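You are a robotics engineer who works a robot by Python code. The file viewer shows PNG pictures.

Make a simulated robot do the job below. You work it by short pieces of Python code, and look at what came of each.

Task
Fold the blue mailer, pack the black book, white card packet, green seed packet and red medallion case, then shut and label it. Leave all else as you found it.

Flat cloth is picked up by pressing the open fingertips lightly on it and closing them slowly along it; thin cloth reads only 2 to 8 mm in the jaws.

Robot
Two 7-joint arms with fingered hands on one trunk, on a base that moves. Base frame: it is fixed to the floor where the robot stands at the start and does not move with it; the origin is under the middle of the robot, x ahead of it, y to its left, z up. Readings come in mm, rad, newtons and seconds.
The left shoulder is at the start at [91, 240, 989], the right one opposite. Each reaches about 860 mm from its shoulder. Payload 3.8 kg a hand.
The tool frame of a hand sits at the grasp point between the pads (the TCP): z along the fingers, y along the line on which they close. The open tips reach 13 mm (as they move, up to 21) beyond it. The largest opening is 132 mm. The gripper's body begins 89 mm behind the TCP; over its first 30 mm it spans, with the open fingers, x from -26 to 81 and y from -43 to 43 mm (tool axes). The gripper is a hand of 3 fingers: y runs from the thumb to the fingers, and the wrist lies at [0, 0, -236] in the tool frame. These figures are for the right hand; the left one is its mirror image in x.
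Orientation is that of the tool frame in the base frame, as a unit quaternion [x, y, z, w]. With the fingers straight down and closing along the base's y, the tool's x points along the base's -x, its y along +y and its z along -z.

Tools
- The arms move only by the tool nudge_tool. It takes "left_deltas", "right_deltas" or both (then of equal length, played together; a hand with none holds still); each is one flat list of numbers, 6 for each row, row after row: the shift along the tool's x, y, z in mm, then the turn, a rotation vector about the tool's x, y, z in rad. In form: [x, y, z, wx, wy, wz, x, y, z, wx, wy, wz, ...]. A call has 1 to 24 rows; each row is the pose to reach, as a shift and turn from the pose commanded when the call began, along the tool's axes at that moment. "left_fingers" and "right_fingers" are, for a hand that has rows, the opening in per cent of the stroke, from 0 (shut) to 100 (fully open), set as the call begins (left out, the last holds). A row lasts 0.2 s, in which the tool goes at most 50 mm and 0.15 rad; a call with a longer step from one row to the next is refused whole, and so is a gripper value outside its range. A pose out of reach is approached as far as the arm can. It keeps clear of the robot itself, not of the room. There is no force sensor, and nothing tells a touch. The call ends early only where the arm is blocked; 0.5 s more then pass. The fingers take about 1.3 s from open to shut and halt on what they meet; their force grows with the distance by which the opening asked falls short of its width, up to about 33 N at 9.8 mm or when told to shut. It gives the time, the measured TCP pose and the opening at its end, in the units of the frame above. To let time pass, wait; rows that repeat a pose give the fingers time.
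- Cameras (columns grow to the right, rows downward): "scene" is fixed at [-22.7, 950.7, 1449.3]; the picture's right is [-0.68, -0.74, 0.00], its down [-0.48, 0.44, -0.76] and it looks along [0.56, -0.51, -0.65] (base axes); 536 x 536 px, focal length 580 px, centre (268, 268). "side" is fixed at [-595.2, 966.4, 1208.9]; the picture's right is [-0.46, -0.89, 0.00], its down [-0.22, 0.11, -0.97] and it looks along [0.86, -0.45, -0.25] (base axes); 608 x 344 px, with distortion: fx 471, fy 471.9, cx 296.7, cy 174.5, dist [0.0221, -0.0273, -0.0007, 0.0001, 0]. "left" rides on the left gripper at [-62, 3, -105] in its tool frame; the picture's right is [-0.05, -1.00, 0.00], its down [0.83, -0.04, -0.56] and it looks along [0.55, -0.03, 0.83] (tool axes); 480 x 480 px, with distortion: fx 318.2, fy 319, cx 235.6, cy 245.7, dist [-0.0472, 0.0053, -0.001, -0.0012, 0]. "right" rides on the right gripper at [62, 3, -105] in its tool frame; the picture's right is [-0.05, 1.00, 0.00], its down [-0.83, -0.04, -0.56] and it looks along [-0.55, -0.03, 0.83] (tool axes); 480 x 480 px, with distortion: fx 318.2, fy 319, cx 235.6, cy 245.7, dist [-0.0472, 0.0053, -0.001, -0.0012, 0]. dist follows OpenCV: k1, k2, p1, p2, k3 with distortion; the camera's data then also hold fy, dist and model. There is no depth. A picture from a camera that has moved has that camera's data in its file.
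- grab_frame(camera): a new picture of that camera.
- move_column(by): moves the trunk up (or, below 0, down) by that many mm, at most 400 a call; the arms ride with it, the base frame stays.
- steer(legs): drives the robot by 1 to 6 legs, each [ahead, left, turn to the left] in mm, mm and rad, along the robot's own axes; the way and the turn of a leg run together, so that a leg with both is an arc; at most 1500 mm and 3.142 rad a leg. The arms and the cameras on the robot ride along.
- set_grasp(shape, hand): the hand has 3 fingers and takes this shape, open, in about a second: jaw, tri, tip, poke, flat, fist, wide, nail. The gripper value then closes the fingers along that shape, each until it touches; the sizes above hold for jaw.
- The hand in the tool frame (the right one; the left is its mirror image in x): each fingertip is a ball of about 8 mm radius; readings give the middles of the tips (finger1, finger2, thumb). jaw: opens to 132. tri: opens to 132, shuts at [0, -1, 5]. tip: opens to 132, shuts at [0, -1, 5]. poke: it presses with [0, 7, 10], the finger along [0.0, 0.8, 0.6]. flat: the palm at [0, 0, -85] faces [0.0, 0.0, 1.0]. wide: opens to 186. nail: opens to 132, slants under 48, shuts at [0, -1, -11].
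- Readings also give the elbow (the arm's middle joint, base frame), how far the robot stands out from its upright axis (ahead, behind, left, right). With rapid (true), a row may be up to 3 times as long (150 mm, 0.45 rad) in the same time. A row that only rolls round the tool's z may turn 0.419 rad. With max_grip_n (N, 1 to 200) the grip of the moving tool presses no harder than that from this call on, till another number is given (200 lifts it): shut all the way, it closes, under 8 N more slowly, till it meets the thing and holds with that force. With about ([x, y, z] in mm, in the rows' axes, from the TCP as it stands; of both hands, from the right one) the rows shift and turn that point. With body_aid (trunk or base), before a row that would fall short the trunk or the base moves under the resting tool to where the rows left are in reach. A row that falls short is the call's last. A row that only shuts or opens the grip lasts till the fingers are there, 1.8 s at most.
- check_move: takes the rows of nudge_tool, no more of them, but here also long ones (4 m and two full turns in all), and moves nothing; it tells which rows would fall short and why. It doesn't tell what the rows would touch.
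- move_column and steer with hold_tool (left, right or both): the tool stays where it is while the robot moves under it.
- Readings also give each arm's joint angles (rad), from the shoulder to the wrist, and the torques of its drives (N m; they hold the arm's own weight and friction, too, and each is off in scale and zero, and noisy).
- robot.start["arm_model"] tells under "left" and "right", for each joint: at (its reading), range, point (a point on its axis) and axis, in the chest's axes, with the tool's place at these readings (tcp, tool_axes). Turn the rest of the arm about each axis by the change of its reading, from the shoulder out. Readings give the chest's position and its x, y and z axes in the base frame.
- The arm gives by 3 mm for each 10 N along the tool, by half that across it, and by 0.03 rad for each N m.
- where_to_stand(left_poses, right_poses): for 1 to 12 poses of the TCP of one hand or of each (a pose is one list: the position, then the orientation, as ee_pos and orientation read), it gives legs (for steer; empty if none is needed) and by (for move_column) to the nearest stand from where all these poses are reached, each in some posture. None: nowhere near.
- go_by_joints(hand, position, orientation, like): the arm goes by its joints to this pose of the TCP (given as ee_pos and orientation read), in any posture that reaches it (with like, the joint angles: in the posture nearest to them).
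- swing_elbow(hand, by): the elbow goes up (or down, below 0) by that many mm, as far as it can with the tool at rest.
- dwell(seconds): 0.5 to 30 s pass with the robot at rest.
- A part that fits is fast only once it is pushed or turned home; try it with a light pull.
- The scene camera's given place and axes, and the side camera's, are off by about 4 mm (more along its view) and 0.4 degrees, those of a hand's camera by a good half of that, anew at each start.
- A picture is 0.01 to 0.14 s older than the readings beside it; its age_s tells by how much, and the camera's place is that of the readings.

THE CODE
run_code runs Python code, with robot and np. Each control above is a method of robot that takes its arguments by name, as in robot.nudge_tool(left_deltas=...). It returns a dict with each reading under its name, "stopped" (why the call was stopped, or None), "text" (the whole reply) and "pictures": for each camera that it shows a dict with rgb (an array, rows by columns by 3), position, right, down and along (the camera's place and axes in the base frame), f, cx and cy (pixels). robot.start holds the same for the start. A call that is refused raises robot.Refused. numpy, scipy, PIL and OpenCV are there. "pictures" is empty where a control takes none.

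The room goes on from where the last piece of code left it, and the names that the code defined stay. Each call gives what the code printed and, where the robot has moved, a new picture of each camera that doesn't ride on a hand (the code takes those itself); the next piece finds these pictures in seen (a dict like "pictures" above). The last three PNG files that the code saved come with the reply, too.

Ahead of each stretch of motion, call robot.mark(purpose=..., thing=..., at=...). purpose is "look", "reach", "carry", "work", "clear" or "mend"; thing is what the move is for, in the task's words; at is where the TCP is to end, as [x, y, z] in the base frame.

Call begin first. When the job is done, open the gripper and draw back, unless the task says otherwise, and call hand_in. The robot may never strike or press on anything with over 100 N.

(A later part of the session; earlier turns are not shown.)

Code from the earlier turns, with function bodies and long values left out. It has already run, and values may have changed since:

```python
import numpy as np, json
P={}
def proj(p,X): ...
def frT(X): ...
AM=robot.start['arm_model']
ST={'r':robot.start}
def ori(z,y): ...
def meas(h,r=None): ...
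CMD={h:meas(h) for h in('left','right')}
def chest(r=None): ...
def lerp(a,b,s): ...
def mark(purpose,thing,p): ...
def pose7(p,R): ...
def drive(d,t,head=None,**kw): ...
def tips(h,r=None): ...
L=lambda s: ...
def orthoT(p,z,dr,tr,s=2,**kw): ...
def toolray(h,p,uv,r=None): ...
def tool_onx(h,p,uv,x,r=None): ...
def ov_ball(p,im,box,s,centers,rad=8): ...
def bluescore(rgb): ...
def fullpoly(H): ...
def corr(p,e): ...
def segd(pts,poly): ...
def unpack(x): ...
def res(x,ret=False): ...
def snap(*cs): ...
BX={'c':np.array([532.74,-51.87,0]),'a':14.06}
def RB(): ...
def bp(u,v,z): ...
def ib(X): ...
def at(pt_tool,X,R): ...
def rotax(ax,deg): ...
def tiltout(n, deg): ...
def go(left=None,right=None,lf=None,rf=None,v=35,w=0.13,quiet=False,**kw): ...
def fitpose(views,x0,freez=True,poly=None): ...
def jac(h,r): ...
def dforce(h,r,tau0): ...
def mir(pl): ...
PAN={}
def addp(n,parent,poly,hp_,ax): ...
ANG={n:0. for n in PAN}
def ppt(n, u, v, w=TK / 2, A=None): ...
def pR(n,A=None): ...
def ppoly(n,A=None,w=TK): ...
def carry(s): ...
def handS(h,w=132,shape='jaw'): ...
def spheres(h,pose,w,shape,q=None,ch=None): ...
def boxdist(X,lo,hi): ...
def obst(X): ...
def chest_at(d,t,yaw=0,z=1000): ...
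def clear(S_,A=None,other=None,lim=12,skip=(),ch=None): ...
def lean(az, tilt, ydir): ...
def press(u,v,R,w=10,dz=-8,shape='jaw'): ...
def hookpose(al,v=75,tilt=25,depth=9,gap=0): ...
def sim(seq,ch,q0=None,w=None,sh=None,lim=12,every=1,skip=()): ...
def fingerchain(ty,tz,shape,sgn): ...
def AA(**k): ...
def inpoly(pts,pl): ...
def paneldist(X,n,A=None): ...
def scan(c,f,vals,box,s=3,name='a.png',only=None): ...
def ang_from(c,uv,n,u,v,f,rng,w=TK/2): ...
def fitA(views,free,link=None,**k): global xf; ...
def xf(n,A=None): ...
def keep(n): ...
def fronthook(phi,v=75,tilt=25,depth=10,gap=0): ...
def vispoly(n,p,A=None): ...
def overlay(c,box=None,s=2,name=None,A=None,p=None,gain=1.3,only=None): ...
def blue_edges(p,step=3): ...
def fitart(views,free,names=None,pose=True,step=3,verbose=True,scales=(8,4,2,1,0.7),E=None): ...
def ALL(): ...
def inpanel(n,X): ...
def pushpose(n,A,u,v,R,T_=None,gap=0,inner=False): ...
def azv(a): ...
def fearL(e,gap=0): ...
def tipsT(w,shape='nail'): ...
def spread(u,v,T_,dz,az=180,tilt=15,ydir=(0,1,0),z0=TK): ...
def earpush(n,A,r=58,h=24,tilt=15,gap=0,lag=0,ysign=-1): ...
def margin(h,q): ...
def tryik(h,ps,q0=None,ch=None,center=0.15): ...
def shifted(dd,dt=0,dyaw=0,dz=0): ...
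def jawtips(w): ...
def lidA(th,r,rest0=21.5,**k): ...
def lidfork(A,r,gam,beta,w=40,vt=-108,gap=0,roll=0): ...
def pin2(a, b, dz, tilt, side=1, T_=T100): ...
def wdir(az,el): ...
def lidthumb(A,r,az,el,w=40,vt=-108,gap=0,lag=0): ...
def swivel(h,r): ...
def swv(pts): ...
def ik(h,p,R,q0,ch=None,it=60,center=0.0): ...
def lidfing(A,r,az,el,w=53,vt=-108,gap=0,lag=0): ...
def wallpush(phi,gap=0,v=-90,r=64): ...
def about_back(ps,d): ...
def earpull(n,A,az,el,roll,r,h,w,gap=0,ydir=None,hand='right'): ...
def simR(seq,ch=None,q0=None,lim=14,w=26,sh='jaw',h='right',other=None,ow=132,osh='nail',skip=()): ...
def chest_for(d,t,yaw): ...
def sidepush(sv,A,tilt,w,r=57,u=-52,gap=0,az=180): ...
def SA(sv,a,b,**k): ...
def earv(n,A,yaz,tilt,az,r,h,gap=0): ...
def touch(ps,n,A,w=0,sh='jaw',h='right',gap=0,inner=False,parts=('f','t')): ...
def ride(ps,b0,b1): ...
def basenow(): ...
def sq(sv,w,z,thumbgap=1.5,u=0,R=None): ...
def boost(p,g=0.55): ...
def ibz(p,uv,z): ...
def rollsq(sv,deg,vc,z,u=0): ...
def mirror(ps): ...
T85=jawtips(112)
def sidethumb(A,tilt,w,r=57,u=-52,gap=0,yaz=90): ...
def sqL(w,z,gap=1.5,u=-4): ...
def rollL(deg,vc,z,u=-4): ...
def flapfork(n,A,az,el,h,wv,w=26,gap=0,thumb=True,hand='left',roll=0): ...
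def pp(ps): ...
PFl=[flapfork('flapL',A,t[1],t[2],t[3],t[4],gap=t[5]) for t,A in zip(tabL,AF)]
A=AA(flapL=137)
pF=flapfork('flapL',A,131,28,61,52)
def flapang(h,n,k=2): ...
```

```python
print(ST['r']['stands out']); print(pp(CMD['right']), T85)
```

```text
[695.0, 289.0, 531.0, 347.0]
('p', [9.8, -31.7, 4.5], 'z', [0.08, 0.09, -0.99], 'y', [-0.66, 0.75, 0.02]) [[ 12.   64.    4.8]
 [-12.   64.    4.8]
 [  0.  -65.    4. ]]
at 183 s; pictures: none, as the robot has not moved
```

```python
ANG['back']=89; ANG['lid']=-1
tb=[(112,126,60,53),(92,122,60,55),(74,120,60,57)]
AR=[AA(flapL=t[0]) for t in tb]
PR=[flapfork('flapL',A,t[1],28,t[2],t[3]) for t,A in zip(tb,AR)]
simR([(p,AA(flapL=max(90,A['flapL']))) for p,A in zip(PR,AR)],h='left',ow=112,osh='jaw',lim=16)
mark('clear','left lid flap of the blue mailer',PR[-1][0])
go(left=PR,v=14)
snap(); ANG['flapL']=92
fitart([P['scene'],P['side'],P['left']],['back','lid'],pose=True,scales=(4,2,1,.7))
print(flapang('left','flapL'))
overlay('scene',(330,20,536,290),4,'a.png'); overlay('left',None,2,'b.png')
```

```text
0 ok m0.65 j1 q7 1.0 elb [ 131.  427. 1107.] cab 479 ['t2-flapL 0']
1 ok m0.66 j1 q7 0.6 elb [ 124.  434. 1105.] cab 500 ['t2-flapL 0']
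2 ok m0.68 j1 q7 0.5 elb [ 122.  437. 1103.] cab 518 ['f2-flapL 11']
left pos [467.7  95.2 942.7] err [2.2 0.1 1.6] rot [ 0.1 -0.4  0.2] w 24.7 q [1.86, 1.41, -1.16, 1.66, -0.85, 0.64, 0.85] elbow [ 125.  451. 1042.]
right pos [456.  -66.  816.6] err [ 1.6  1.  12.1] rot [-0.1 -0.4 -0.3] w 113.1 q [2.04, 0.66, -1.14, 1.17, 1.48, -1.58, -1.28] elbow [ 237. -305. 1014.]
t 185.1 stopped None chest [-131.  -32. 1008.]
box [446.8 -37.2] -3.59 {'back': 90.6, 'lid': -2.7} med 0.76
(np.float64(68.90538167564618), array([217.3, 140.7,  48. ]))
at 185 s; pictures: scene, side, a.png, b.png
```

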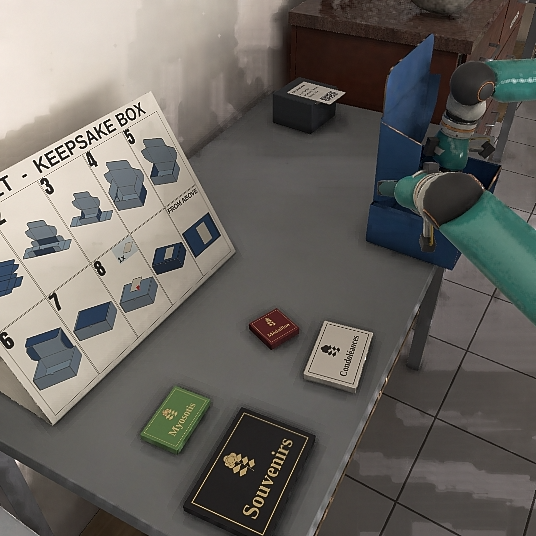

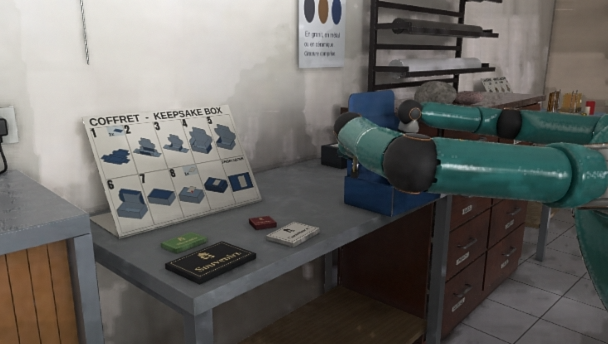

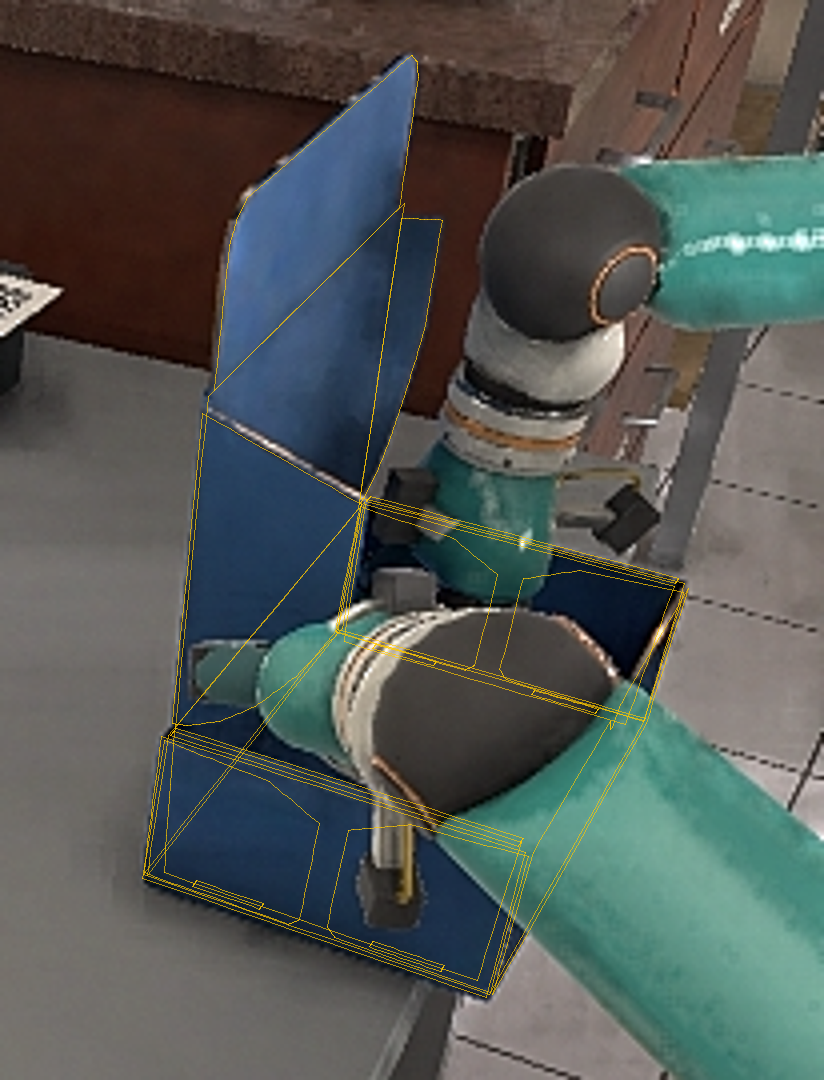

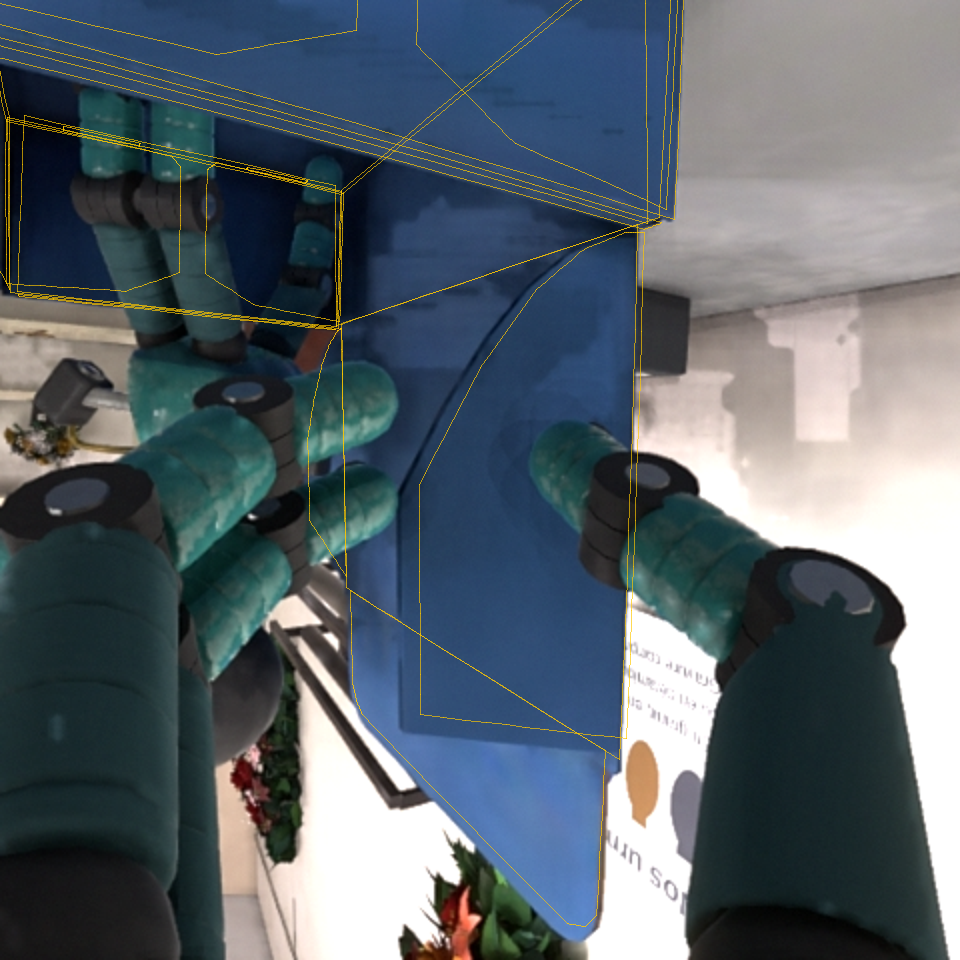

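```python
for n,sv in(('flapL',1),('flapR',-1)):
    pl=PAN[n]['poly']; print(n,pl.round(1).tolist())
    for r in pl:
        if abs(abs(r[1])-180.4)<1: r[1]=182*sv
        if abs(r[0]-278.9)<1.5: r[0]=281
        if abs(r[0]-303)<1.5: r[0]=305
A0=AA()
Lpin=pin2((50,84),(-34,-14),-11,7,side=-1,T_=T85); print(pp(Lpin), ib(T85@Lpin[1].T+Lpin[0]).round(1))
def up(ps,dz,du=0,dv=0): return (ps[0]+RB()@np.array([du,dv,dz],float),ps[1])
L0=CMD['left']; R0=CMD['right']
l1=up(L0,6,-45,0)
l2=(bp(-38,72,140),lerp(L0,Lpin,.55)[1])
l3=up(Lpin,118,-14,0)
l4=up(Lpin,40,-4,0)
# right: lift and go to the start of the ride
r1=up(R0,60); r2=(up(R0,112,-20,-25)[0],R0[1])
newc=np.array([502.,90,0]); ride_=np.array([125.,200,0])
b0=dict(BX); BX['c']=newc; BX['a']=0.
mR=(bp(30,-205,132),ori(RB()@[-0.05,0.62,-0.78],RB()@[-0.86,-0.43,-0.29]))
mR2=(bp(30,-205,132),ori(RB()@[-0.05,0.62,-0.78],RB()@[0.86,0.43,0.29]))
BX.update(b0)
print(ST['r']['right_joint angles'], AM['right']['range'])
for mm in(mR,mR2):
    r4=(mm[0]-ride_,mm[1]); r3=(bp(-35,-170,135),lerp(r2,r4,.5)[1])
    q=simR([(r1,A0,112),(r2,A0,112),(r3,A0,60),(r4,A0,26)],h='right',other=l1,ow=26,osh='jaw',lim=16)
simR([(l1,A0,26),(l2,A0,60),(l3,A0,112),(l4,A0,112),(Lpin,A0,112)],h='left',other=r3,ow=112,osh='jaw',lim=20)
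```

```text
flapL [[158.5, 113.0], [303.0, 113.0], [278.9, 180.4], [223.6, 180.4], [196.7, 164.3], [177.3, 148.5], [165.7, 133.8], [159.5, 120.0]]
flapR [[159.5, -120.0], [165.7, -133.8], [177.3, -148.5], [196.7, -164.3], [223.6, -180.4], [278.9, -180.4], [303.0, -113.0], [158.5, -113.0]]
('p', [11.9, 31.2, 4.5], 'z', [0.08, -0.09, -0.99], 'y', [-0.65, -0.76, 0.02]) [[-20.3 -25.6   2.3]
 [-38.5 -10.1  -0.6]
 [ 54.5  80.1  -0.6]]
[2.042, 0.663, -1.145, 1.166, 1.477, -1.581, -1.283] [[-1.15192, 2.96706], [-0.40143, 2.56563], [-2.56563, 2.56563], [0.03491, 2.51327], [-2.86234, 2.86234], [-2.00713, 2.00713], [-3.00197, 3.00197]]
0 ok m0.43 j6 q7 -1.3 elb [ 233. -305. 1059.] cab 242 []
1 ok m0.36 j6 q7 -1.3 elb [ 223. -333. 1087.] cab 245 []
2 ok m0.62 j6 q7 -2.2 elb [ 144. -482. 1086.] cab 160 []
3 E7/0.21 m0.02 j6 q7 -3.0 elb [ 164. -467.  960.] cab 26 []
0 ok m0.43 j6 q7 -1.3 elb [ 233. -305. 1059.] cab 242 []
1 ok m0.36 j6 q7 -1.3 elb [ 223. -333. 1087.] cab 245 []
2 ok m0.35 j6 q7 -0.7 elb [ 179. -437. 1089.] cab 175 []
3 ok m0.41 j6 q7 -0.3 elb [ 127. -504. 1067.] cab 56 []
0 ok m0.59 j1 q7 0.6 elb [  90.  457. 1114.] cab 526 []
1 ok m0.45 j1 q7 1.6 elb [ 156.  373. 1153.] cab 454 ['t1-flapL 12']
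2 ok m0.51 j1 q7 1.7 elb [ 218.  228. 1134.] cab 386 ['t0-flapL 14']
3 ok m0.63 j1 q7 1.7 elb [ 230.  230. 1095.] cab 384 ['t1-back 18', 't1-lid 19', 't0-flapL 15']
4 ok m0.70 j1 q7 1.7 elb [ 235.  228. 1073.] cab 383 ['f2-base -8', 't1-back 15', 'wrist-flapL 20', 't0-innerL 19', 'f2-table -8']
at 185 s; pictures: none, as the robot has not moved
```

```python
l2=(bp(-45,62,140),lerp(L0,Lpin,.6)[1])
l3=up(Lpin,108,-16,-4); l4=up(Lpin,35,-4,0)
r4=(mR2[0]-ride_,mR2[1]); r3=(bp(-30,-165,135),lerp(r2,r4,.5)[1])
def seg(a,b,n): return [lerp(a,b,(k+1)/n) for k in range(n)]
Ls=[l1,lerp(l1,l2,.5),l2]; Rs=[r1,r2,r3]
q=sim([(a,b,A0) for a,b in zip(Ls,Rs)],chest(),w={'left':26,'right':112},sh={'left':'jaw','right':'jaw'},lim=18)
print()
Ls2=[l2,lerp(l2,l3,.5),l3,l4,Lpin]; Rs2=[r3]+seg(r3,r4,3)+[r4]
q=sim([(a,b,A0) for a,b in zip(Ls2,Rs2)],chest(),q0=q,w={'left':112,'right':26},sh={'left':'jaw','right':'jaw'},lim=18)
# after drag
b0=dict(BX); Lrel=(ib(Lpin[0]),RB().T@Lpin[1]); BX['c']=newc; BX['a']=0.
Lpin2=(bp(*Lrel[0]),RB()@Lrel[1]); print('after drag')
q=sim([(Lpin2,r4,A0)],chest(),q0=q,w={'left':112,'right':26},sh={'left':'jaw','right':'jaw'},lim=18)
for s in(.33,.66,1.):
    ch=shifted(*(ride_[:2]*s)); q=sim([(Lpin2,(r4[0]+ride_*s,r4[1]),A0)],ch,q0=q,w={'left':112,'right':26},sh={'left':'jaw','right':'jaw'},lim=60,skip=tuple(PAN)+('table',))
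tabR=[(0,-104,28,44,44,7,88),(15,-105,28,44,44,0,91),(35,-107,28,45,45,0,93),(60,-111,28,47,47,0,93),(85,-116,28,50,48,0,90),(110,-123,28,53,50,0,88),(135,-131,28,56,52,0,87)]
AF=[AA(flapR=t[0],back=t[6],lid=0) for t in tabR]
PFr=[flapfork('flapR',A,t[1],t[2],t[3],t[4],gap=t[5],thumb=False,hand='right') for t,A in zip(tabR,AF)]
FaR=(PFr[0][0]-PFr[0][1][:,2]*0+RB()@[-4,-44,14],PFr[0][1])
simR([(mR2,A0),(FaR,A0)]+list(zip(PFr,AF)),ch=ch,q0=q['right'],h='right',other=Lpin2,ow=112,osh='jaw',lim=18)
for x in PFr: print(pp(x))
BX.update(b0)
```

```text
0 l ok j1 0.59 q4 1.85 elb [  90.  457. 1114.] []
0 r ok j6 0.43 q4 1.13 elb [ 233. -305. 1059.] ['t2-back 16', 't1-lid 16']
1 l ok j1 0.46 q4 1.84 elb [ 120.  421. 1141.] []
1 r ok j6 0.36 q4 1.24 elb [ 223. -333. 1087.] []
2 l ok j1 0.45 q4 1.71 elb [ 162.  362. 1155.] []
2 r ok j6 0.35 q4 1.25 elb [ 183. -430. 1089.] []

0 l ok j1 0.45 q4 1.71 elb [ 162.  362. 1155.] ['t2-flapL 2']
0 r ok j6 0.35 q4 1.25 elb [ 183. -430. 1089.] []
1 l ok j1 0.49 q4 1.46 elb [ 196.  302. 1147.] ['t0-flapL -4']
1 r ok j6 0.37 q4 1.22 elb [ 167. -457. 1082.] []
2 l ok j1 0.52 q4 1.11 elb [ 220.  228. 1130.] []
2 r ok j6 0.39 q4 1.19 elb [ 148. -482. 1075.] []
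3 l ok j1 0.64 q4 1.12 elb [ 231.  230. 1092.] ['t0-flapL 16']
3 r ok j6 0.41 q4 1.16 elb [ 127. -504. 1067.] []
4 l ok j1 0.70 q4 1.11 elb [ 235.  228. 1073.] ['f2-base -8', 't1-back 15', 'f2-table -8']
4 r ok j6 0.41 q4 1.16 elb [ 127. -504. 1067.] []
after drag
0 l ok j6 0.67 q4 0.93 elb [ 229.  277. 1064.] ['f2-base -8', 't1-back 15', 'f2-table -8']
0 r ok j6 0.41 q4 1.16 elb [ 127. -504. 1067.] []
0 l ok j6 0.71 q4 1.16 elb [ 270.  336. 1075.] []
0 r ok j6 0.41 q4 1.16 elb [ 168. -438. 1067.] []
0 l ok j1 0.68 q4 1.29 elb [ 314.  377. 1081.] []
0 r ok j6 0.41 q4 1.16 elb [ 209. -372. 1067.] []
0 l ok j1 0.65 q4 1.35 elb [ 359.  406. 1084.] []
0 r ok j6 0.41 q4 1.16 elb [ 252. -304. 1067.] []
0 ok m0.41 j6 q7 -0.3 elb [ 252. -304. 1067.] cab 159 ['f0-flapR 13']
1 ok m0.24 j5 q7 0.3 elb [ 231. -327. 1030.] cab 102 ['f2-flapR 10']
2 ok m0.27 j5 q7 0.3 elb [ 239. -321. 1023.] cab 134 ['f2-flapR 7']
3 ok m0.29 j5 q7 0.4 elb [ 215. -339. 1024.] cab 137 ['f2-flapR 0']
4 ok m0.31 j5 q7 0.4 elb [ 195. -350. 1024.] cab 145 ['f2-flapR 0']
5 ok m0.37 j5 q7 0.6 elb [ 174. -361. 1025.] cab 161 ['f2-flapR 0']
6 ok m0.49 j5 q7 0.8 elb [ 164. -365. 1028.] cab 189 ['f2-flapR 0']
7 ok m0.53 j4 q7 1.1 elb [ 163. -365. 1031.] cab 222 ['f2-flapR 0']
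8 ok m0.42 j4 q7 1.7 elb [ 180. -358. 1034.] cab 244 ['f2-flapR 0']
('p', [80.2, -150.6, 133.7], 'z', [0.21, 0.86, -0.47], 'y', [0.97, -0.24, -0.0])
('p', [55.3, -151.1, 134.3], 'z', [0.23, 0.85, -0.47], 'y', [0.97, -0.26, -0.0])
('p', [37.7, -149.0, 134.3], 'z', [0.26, 0.84, -0.47], 'y', [0.96, -0.29, 0.0])
('p', [21.6, -141.2, 135.5], 'z', [0.32, 0.82, -0.47], 'y', [0.93, -0.36, -0.0])
('p', [15.6, -125.5, 140.3], 'z', [0.39, 0.79, -0.47], 'y', [0.9, -0.44, -0.0])
('p', [13.8, -102.1, 145.1], 'z', [0.48, 0.74, -0.47], 'y', [0.84, -0.54, 0.0])
('p', [21.2, -75.5, 148.8], 'z', [0.58, 0.67, -0.47], 'y', [0.75, -0.66, -0.0])
at 185 s; pictures: none, as the robot has not moved
```

```python
l1=up(L0,6,-48,-4)
l2=(bp(-56,48,138),lerp(L0,Lpin,.75)[1]); l3=up(Lpin,104,-18,-8); l4=up(Lpin,35,-4,0); Lp5=up(Lpin,5)
b0=dict(BX); BX['c']=newc; BX['a']=0.
mR2=(bp(25,-222,134),mR2[1]); BX.update(b0)
r4=(mR2[0]-ride_,mR2[1]); r3=(bp(-30,-170,135),lerp(r2,r4,.5)[1])
Ls=[l1,lerp(l1,l2,.5),l2]; Rs=[r1,r2,r3]
Lf=[lerp(L0,l1,.5)]+Ls; Rf=[lerp(R0,r1,.5)]+Rs
q=sim([(a,b,A0) for a,b in zip(Lf,Rf)],chest(),w={'left':26,'right':112},sh={'left':'jaw','right':'jaw'},lim=18)
print()
Ls2=[l2,lerp(l2,l3,.5),l3,l4,Lp5]; Rs2=[r3]+seg(r3,r4,3)+[r4]
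q=sim([(a,b,A0) for a,b in zip(Ls2,Rs2)],chest(),q0=q,w={'left':112,'right':26},sh={'left':'jaw','right':'jaw'},lim=18)
print(pp(r4),r4[0])
```

```text
0 l ok j1 0.64 q4 1.76 elb [ 106.  448. 1109.] []
0 r ok j6 0.47 q4 1.15 elb [ 234. -308. 1043.] ['t1-back 16']
1 l ok j1 0.58 q4 1.87 elb [  90.  457. 1114.] []
1 r ok j6 0.43 q4 1.13 elb [ 233. -305. 1059.] ['t2-back 16', 't1-lid 16']
2 l ok j1 0.44 q4 1.85 elb [ 127.  411. 1147.] []
2 r ok j6 0.36 q4 1.24 elb [ 223. -333. 1087.] []
3 l ok j1 0.44 q4 1.64 elb [ 178.  331. 1159.] []
3 r ok j6 0.35 q4 1.25 elb [ 182. -433. 1089.] []

0 l ok j1 0.44 q4 1.64 elb [ 178.  331. 1159.] ['t1-flapL 17']
0 r ok j6 0.35 q4 1.25 elb [ 182. -433. 1089.] []
1 l ok j1 0.49 q4 1.41 elb [ 203.  284. 1146.] ['t0-flapL 8']
1 r ok j6 0.36 q4 1.22 elb [ 163. -462. 1083.] []
2 l ok j1 0.53 q4 1.12 elb [ 220.  227. 1129.] []
2 r ok j6 0.37 q4 1.18 elb [ 142. -487. 1075.] []
3 l ok j1 0.64 q4 1.12 elb [ 231.  230. 1092.] ['t0-flapL 16']
3 r ok j6 0.39 q4 1.15 elb [ 121. -509. 1068.] []
4 l ok j1 0.69 q4 1.11 elb [ 235.  228. 1076.] ['t2-base -7', 't1-back 15', 't2-table -5']
4 r ok j6 0.39 q4 1.15 elb [ 121. -509. 1068.] []
('p', [-26.3, -297.0, 134.0], 'z', [-0.09, 0.62, -0.78], 'y', [0.83, 0.48, 0.29]) [ 402. -332.  934.]
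at 185 s; pictures: none, as the robot has not moved
```

```python
l3=up(Lpin,104,-22,-10)
mark('reach','floor of the blue mailer',Lp5[0])
go(left=[l1,lerp(l1,l2,.5),l2],right=[r1,r2,r3],v=[30,40,45],w=0.15,quiet=True)
go(left=[l3,l4,Lp5],right=[lerp(r3,r4,.4),lerp(r3,r4,.8),r4],lf=85,rf=20,v=[35,35,14],w=0.15)
snap()
fitart([P['scene'],P['side'],P['left'],P['right']],['back','lid'],pose=True,scales=(4,2,1,.7))
print(ib(tips('left')).round(1))
overlay('scene',(300,20,536,290),4,'a.png'); overlay('left',None,2,'b.png'); overlay('right',None,2,'c.png')
```

```text
left pos [462.3  -6.1 816.6] err [1.7 0.7 7.1] rot [ 0.  -0.4 -0.1] w 111.1 q [2.28, 0.68, -1.64, 1.11, -1.27, 1.31, 1.69] elbow [ 236.  228. 1082.]
right pos [ 399.5 -331.3  938.1] err [-2.5  0.7  4.1] rot [ 0.3 -0.3 -0. ] w 25.9 q [1.77, 1.35, -0.8, 1.16, 2.16, -1.73, -0.19] elbow [ 127. -509. 1032.]
t 190.3 stopped None chest [-131.  -31. 1011.]
box [446.6 -35.2] -3.36 {'back': 91.0, 'lid': -3.1} med 0.66
[[-36.9 -11.9  10.9]
 [-18.9 -27.7  14. ]
 [ 57.7  78.1  12.4]]
at 190 s; pictures: scene, side, a.png, b.png, c.png
```

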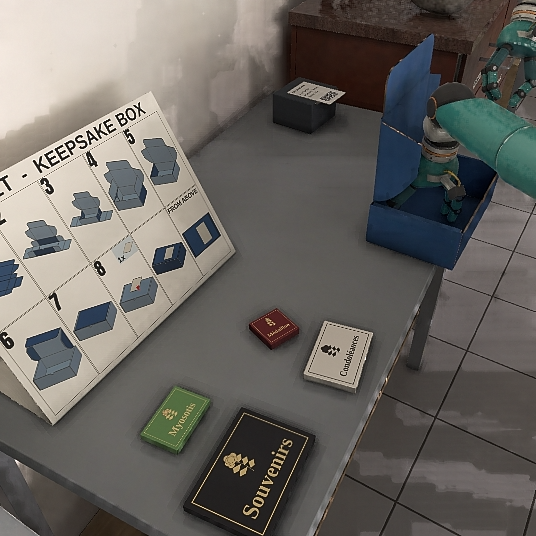

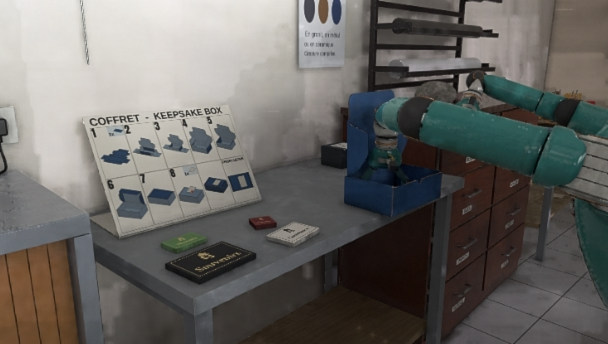

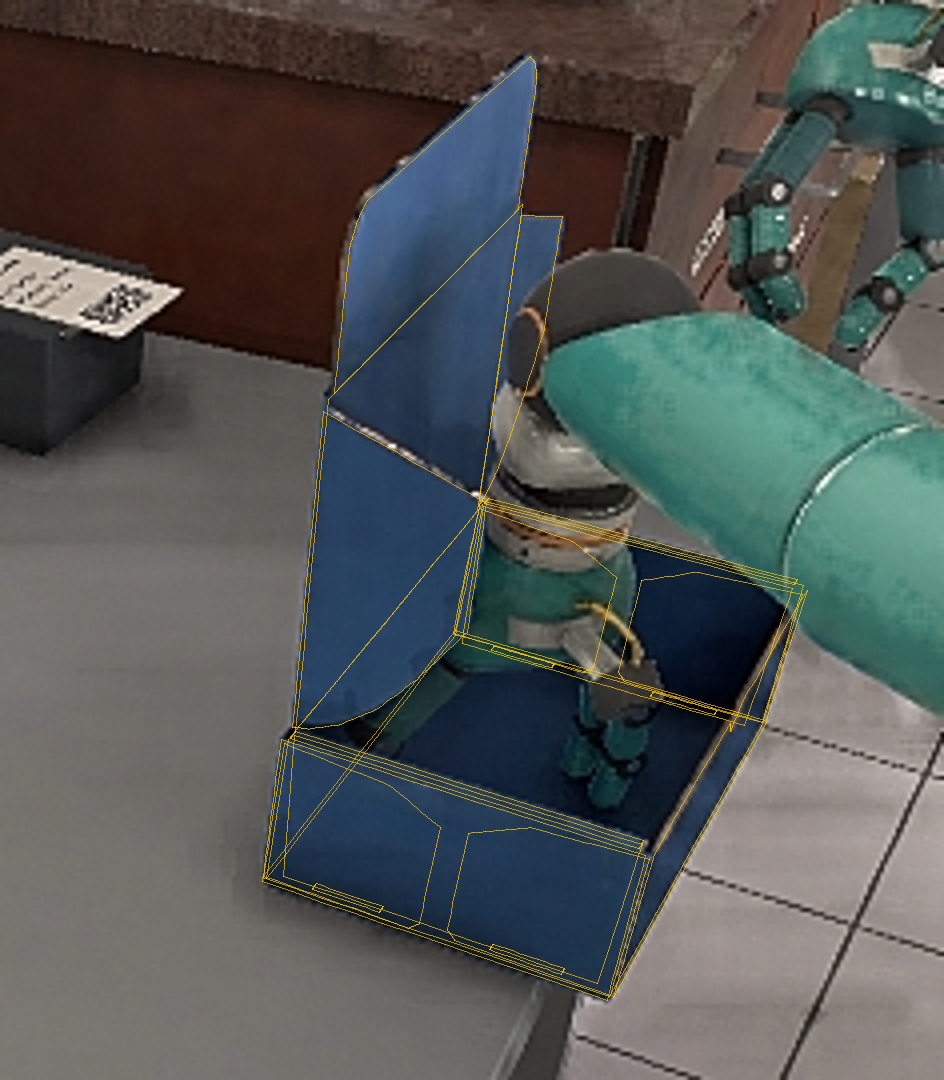

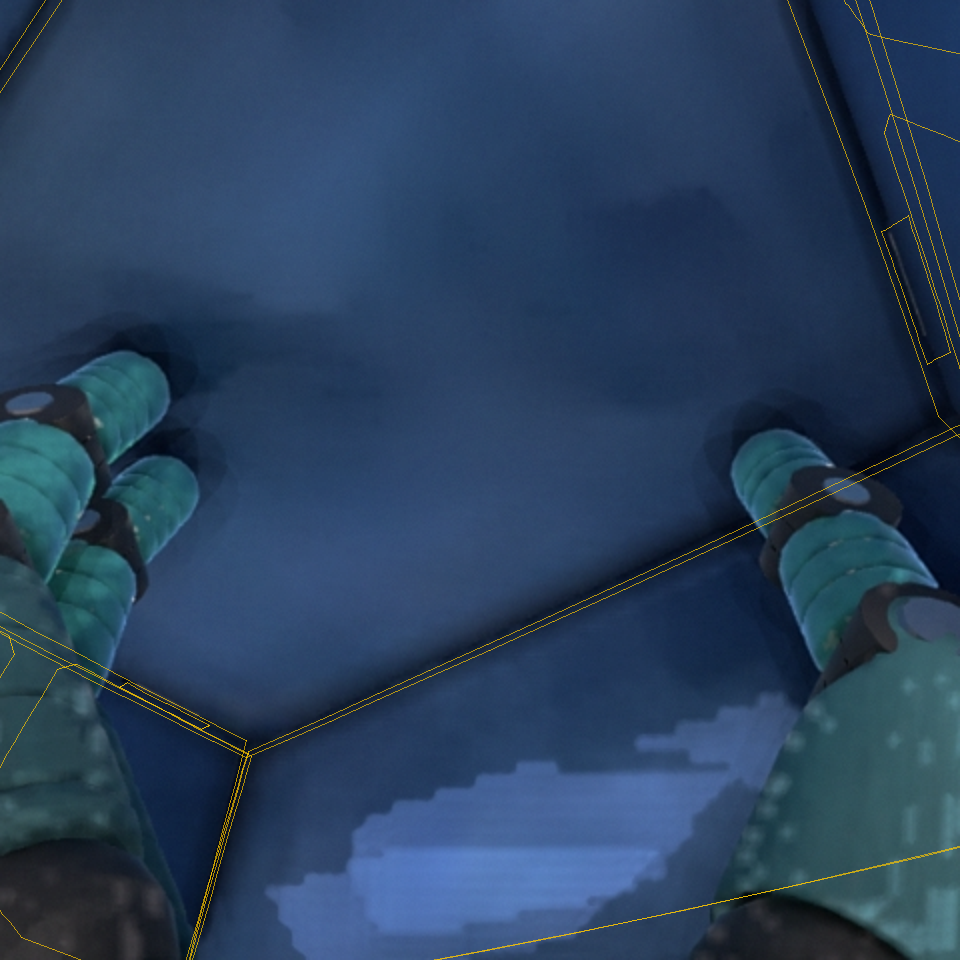

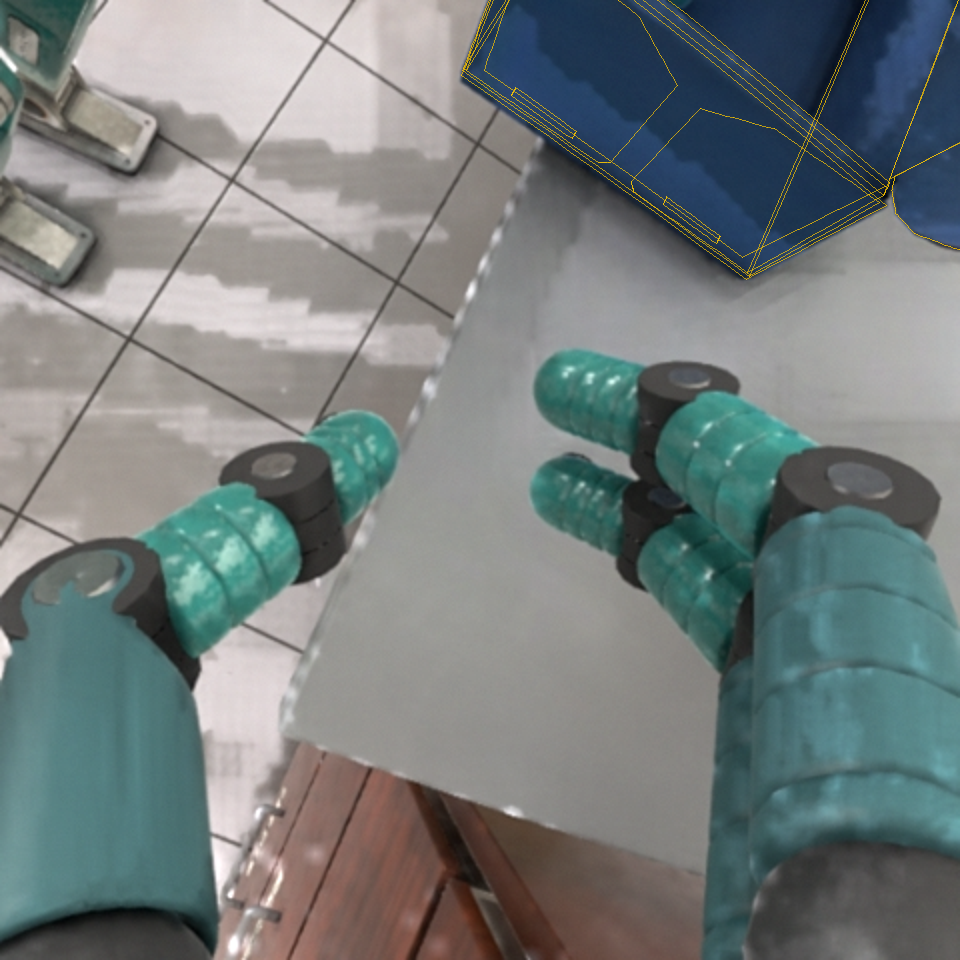

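```python
Lrel=(ib(CMD['left'][0]),RB().T@CMD['left'][1]); b0=dict(BX); BX['c']=newc.copy(); BX['a']=0.
Ld=(bp(*Lrel[0])+[1,3,0],RB()@Lrel[1])
mark('carry','blue mailer',Ld[0])
go(left=[lerp(CMD['left'],Ld,.08),lerp(CMD['left'],Ld,.92),Ld],v=[11,22,11])
snap()
fitart([P['scene'],P['side'],P['left']],['back','lid'],pose=True)
print(ib(tips('left')).round(1))
overlay('scene',(270,20,536,310),3.5,'a.png'); overlay('left',None,2,'b.png')
```

```text
left pos [517.4 119.9 818.1] err [ 2.1 -2.2  8.6] rot [-0.  -0.4 -0.2] w 112.2 q [2.2, 0.81, -1.62, 0.91, -1.25, 1.37, 1.41] elbow [ 230.  276. 1068.]
right pos [ 399.4 -331.4  937.7] err [-2.6  0.6  3.7] rot [0.2 0.1 0.1] w 25.4 q [1.78, 1.35, -0.81, 1.15, 2.16, -1.73, -0.18] elbow [ 128. -509. 1034.]
t 192.6 stopped None chest [-131.  -32. 1011.]
box [497.5  79.4] -1.38 {'back': 89.7, 'lid': -0.6} med 0.78
[[-30.9  -2.   12.5]
 [-12.6 -17.4  15.6]
 [ 61.3  91.7  13.7]]
at 193 s; pictures: scene, side, a.png, b.png
```

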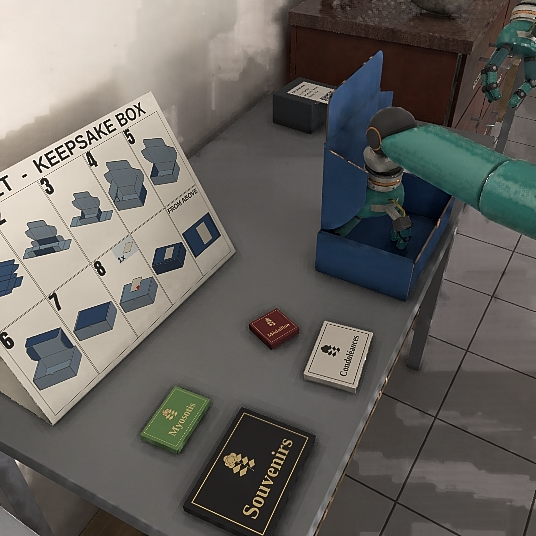

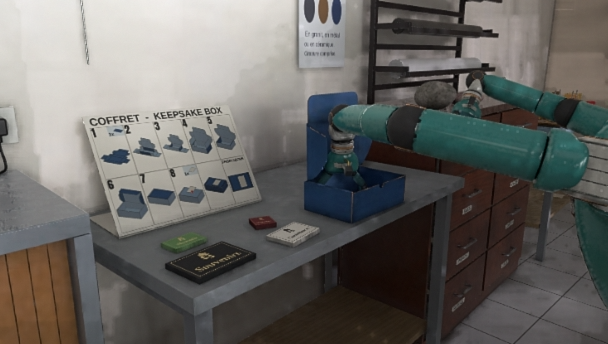

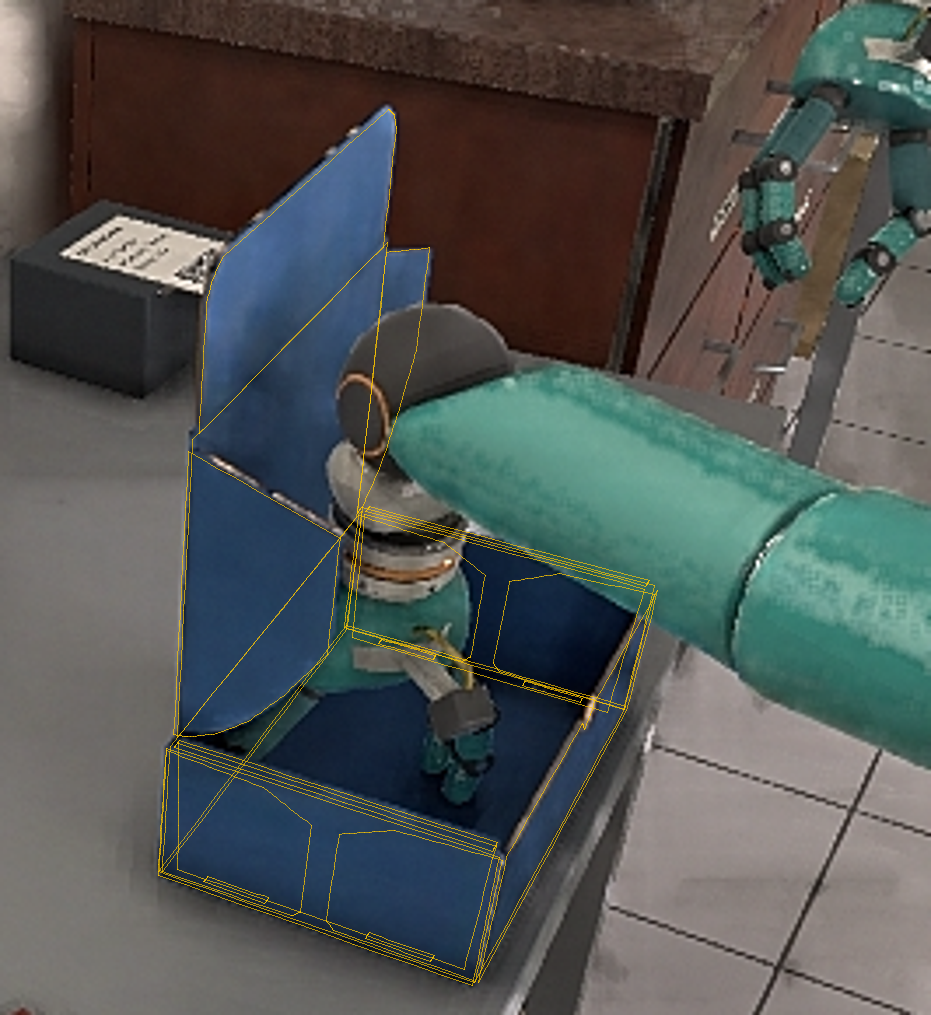

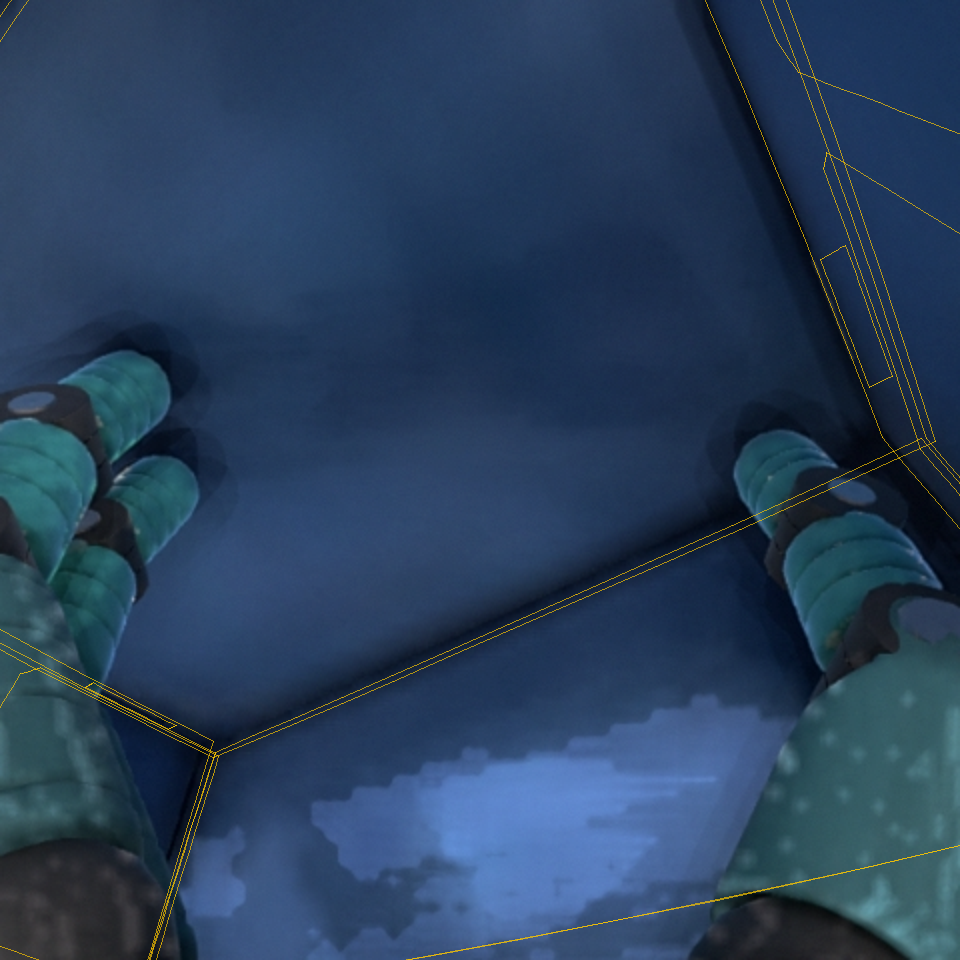

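```python
bn=basenow(); print(bn); tgt=(-62,160)
rd=np.array([tgt[0]-bn[0],tgt[1]-bn[1],0]); A0=AA()
q=None
for s in(.25,.5,.75,1.):
    ch=shifted(*(rd[:2]*s)); q=sim([(meas('left'),(meas('right')[0]+rd*s,meas('right')[1]),A0)],ch,q0=q,w={'left':112,'right':26},sh={'left':'jaw','right':'jaw'},lim=30,skip=('base','table'))
```

```text
(np.float64(-185.3860070319149), np.float64(-30.067064984178344), np.float64(-0.2767307450650903))
0 l ok j6 0.69 q4 1.10 elb [ 258.  320. 1081.] ['t1-back 9', 't0-lid 14', 't0-bearL 13', 't0-flapL 14', 't0-sideL 16', 't0-spineL 13', 't0-innerL 9', 't2-slotbL 18']
0 r ok j6 0.39 q4 1.16 elb [ 150. -464. 1071.] []
0 l ok j1 0.69 q4 1.23 elb [ 290.  355. 1087.] ['t1-back 9', 't0-lid 14', 't0-bearL 13', 't0-flapL 14', 't0-sideL 16', 't0-spineL 13', 't0-innerL 9', 't2-slotbL 18']
0 r ok j6 0.39 q4 1.16 elb [ 181. -416. 1071.] []
0 l ok j1 0.67 q4 1.31 elb [ 324.  383. 1091.] ['t1-back 9', 't0-lid 14', 't0-bearL 13', 't0-flapL 14', 't0-sideL 16', 't0-spineL 13', 't0-innerL 9', 't2-slotbL 18']
0 r ok j6 0.39 q4 1.16 elb [ 211. -369. 1071.] []
0 l ok j1 0.64 q4 1.35 elb [ 356.  403. 1093.] ['t1-back 9', 't0-lid 14', 't0-bearL 13', 't0-flapL 14', 't0-sideL 16', 't0-spineL 13', 't0-innerL 9', 't2-slotbL 18']
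0 r ok j6 0.39 q4 1.16 elb [ 242. -321. 1071.] ['f0-flapR 26']
at 193 s; pictures: none, as the robot has not moved
```

```python
mark('reach','right lid flap of the blue mailer',meas('right')[0]+rd)
cl=CMD['left']
r=drive(*tgt,hold_tool='left')
print(r['text'][:600])
snap()
fitart([P['scene'],P['side'],P['left'],P['right']],['back','lid'],pose=True,scales=(4,2,1,.7))
print(ib(tips('left')).round(1))
overlay('scene',(270,20,536,310),3.5,'a.png'); overlay('left',None,2,'b.png'); overlay('right',None,2,'c.png')
```

```text
robot at [-54.5 162.    0. ] 0.07 [649.0, 288.0, 314.0, 545.0]
left pos [517.7 120.2 818.4] err [0. 0. 0.] rot [0. 0. 0.] w 111.0 q [2.36, 0.64, -1.66, 1.35, -1.28, 1.26, 2.03] elbow [ 357.  403. 1099.]
right pos [ 524.3 -139.8  937.5] err [0. 0. 0.] rot [0. 0. 0.] w 25.4 q [1.8, 1.36, -0.83, 1.15, 2.17, -1.73, -0.18] elbow [ 252. -320. 1032.]
t 198.1 stopped None chest [  -7.  159. 1009.]
clock: 198.1
left_ee_pos: [446.9, 287.7, 818.4]
left_orientation: [0.981, -0.182, 0.062, 0.019]
left_grip_width: 111.0
left_shape: jaw
left_fingertips: [[-12.3, 63.3, 4.9], [12.4, 65.0, 4.9], [-0.6, -65.1, 4.3]]
left_joint angles: [2.36, 0.639, -1.663, 1.353, -1.281, 1.257, 2.032]
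left_joint torques: [10.87, 3.28, 1.42, -0.36, -0.49, 0.44, -0.03]
left_elbow: [200.1, 499.6, 1098.8]
right_ee_pos: [540.7, 45.1, 937.5]
right_orientation: [0.308, 0.892, 0.24, -0.229]
right_grip_width: 25.4
right_shape: jaw
right_fingertips: [[11.5, 21.1, 4.7], [-12.1, 20.9, 5.9], [0.5, -22.5, 4.1]]
right_joint angl
box [497.5  78.9] -1.37 {'back': 91.1, 'lid': -2.6} med 1.01
[[-30.    0.2  12.9]
 [-12.1 -16.7  16.1]
 [ 60.5  92.1  13.1]]
at 198 s; pictures: scene, side, a.png, b.png, c.png
```

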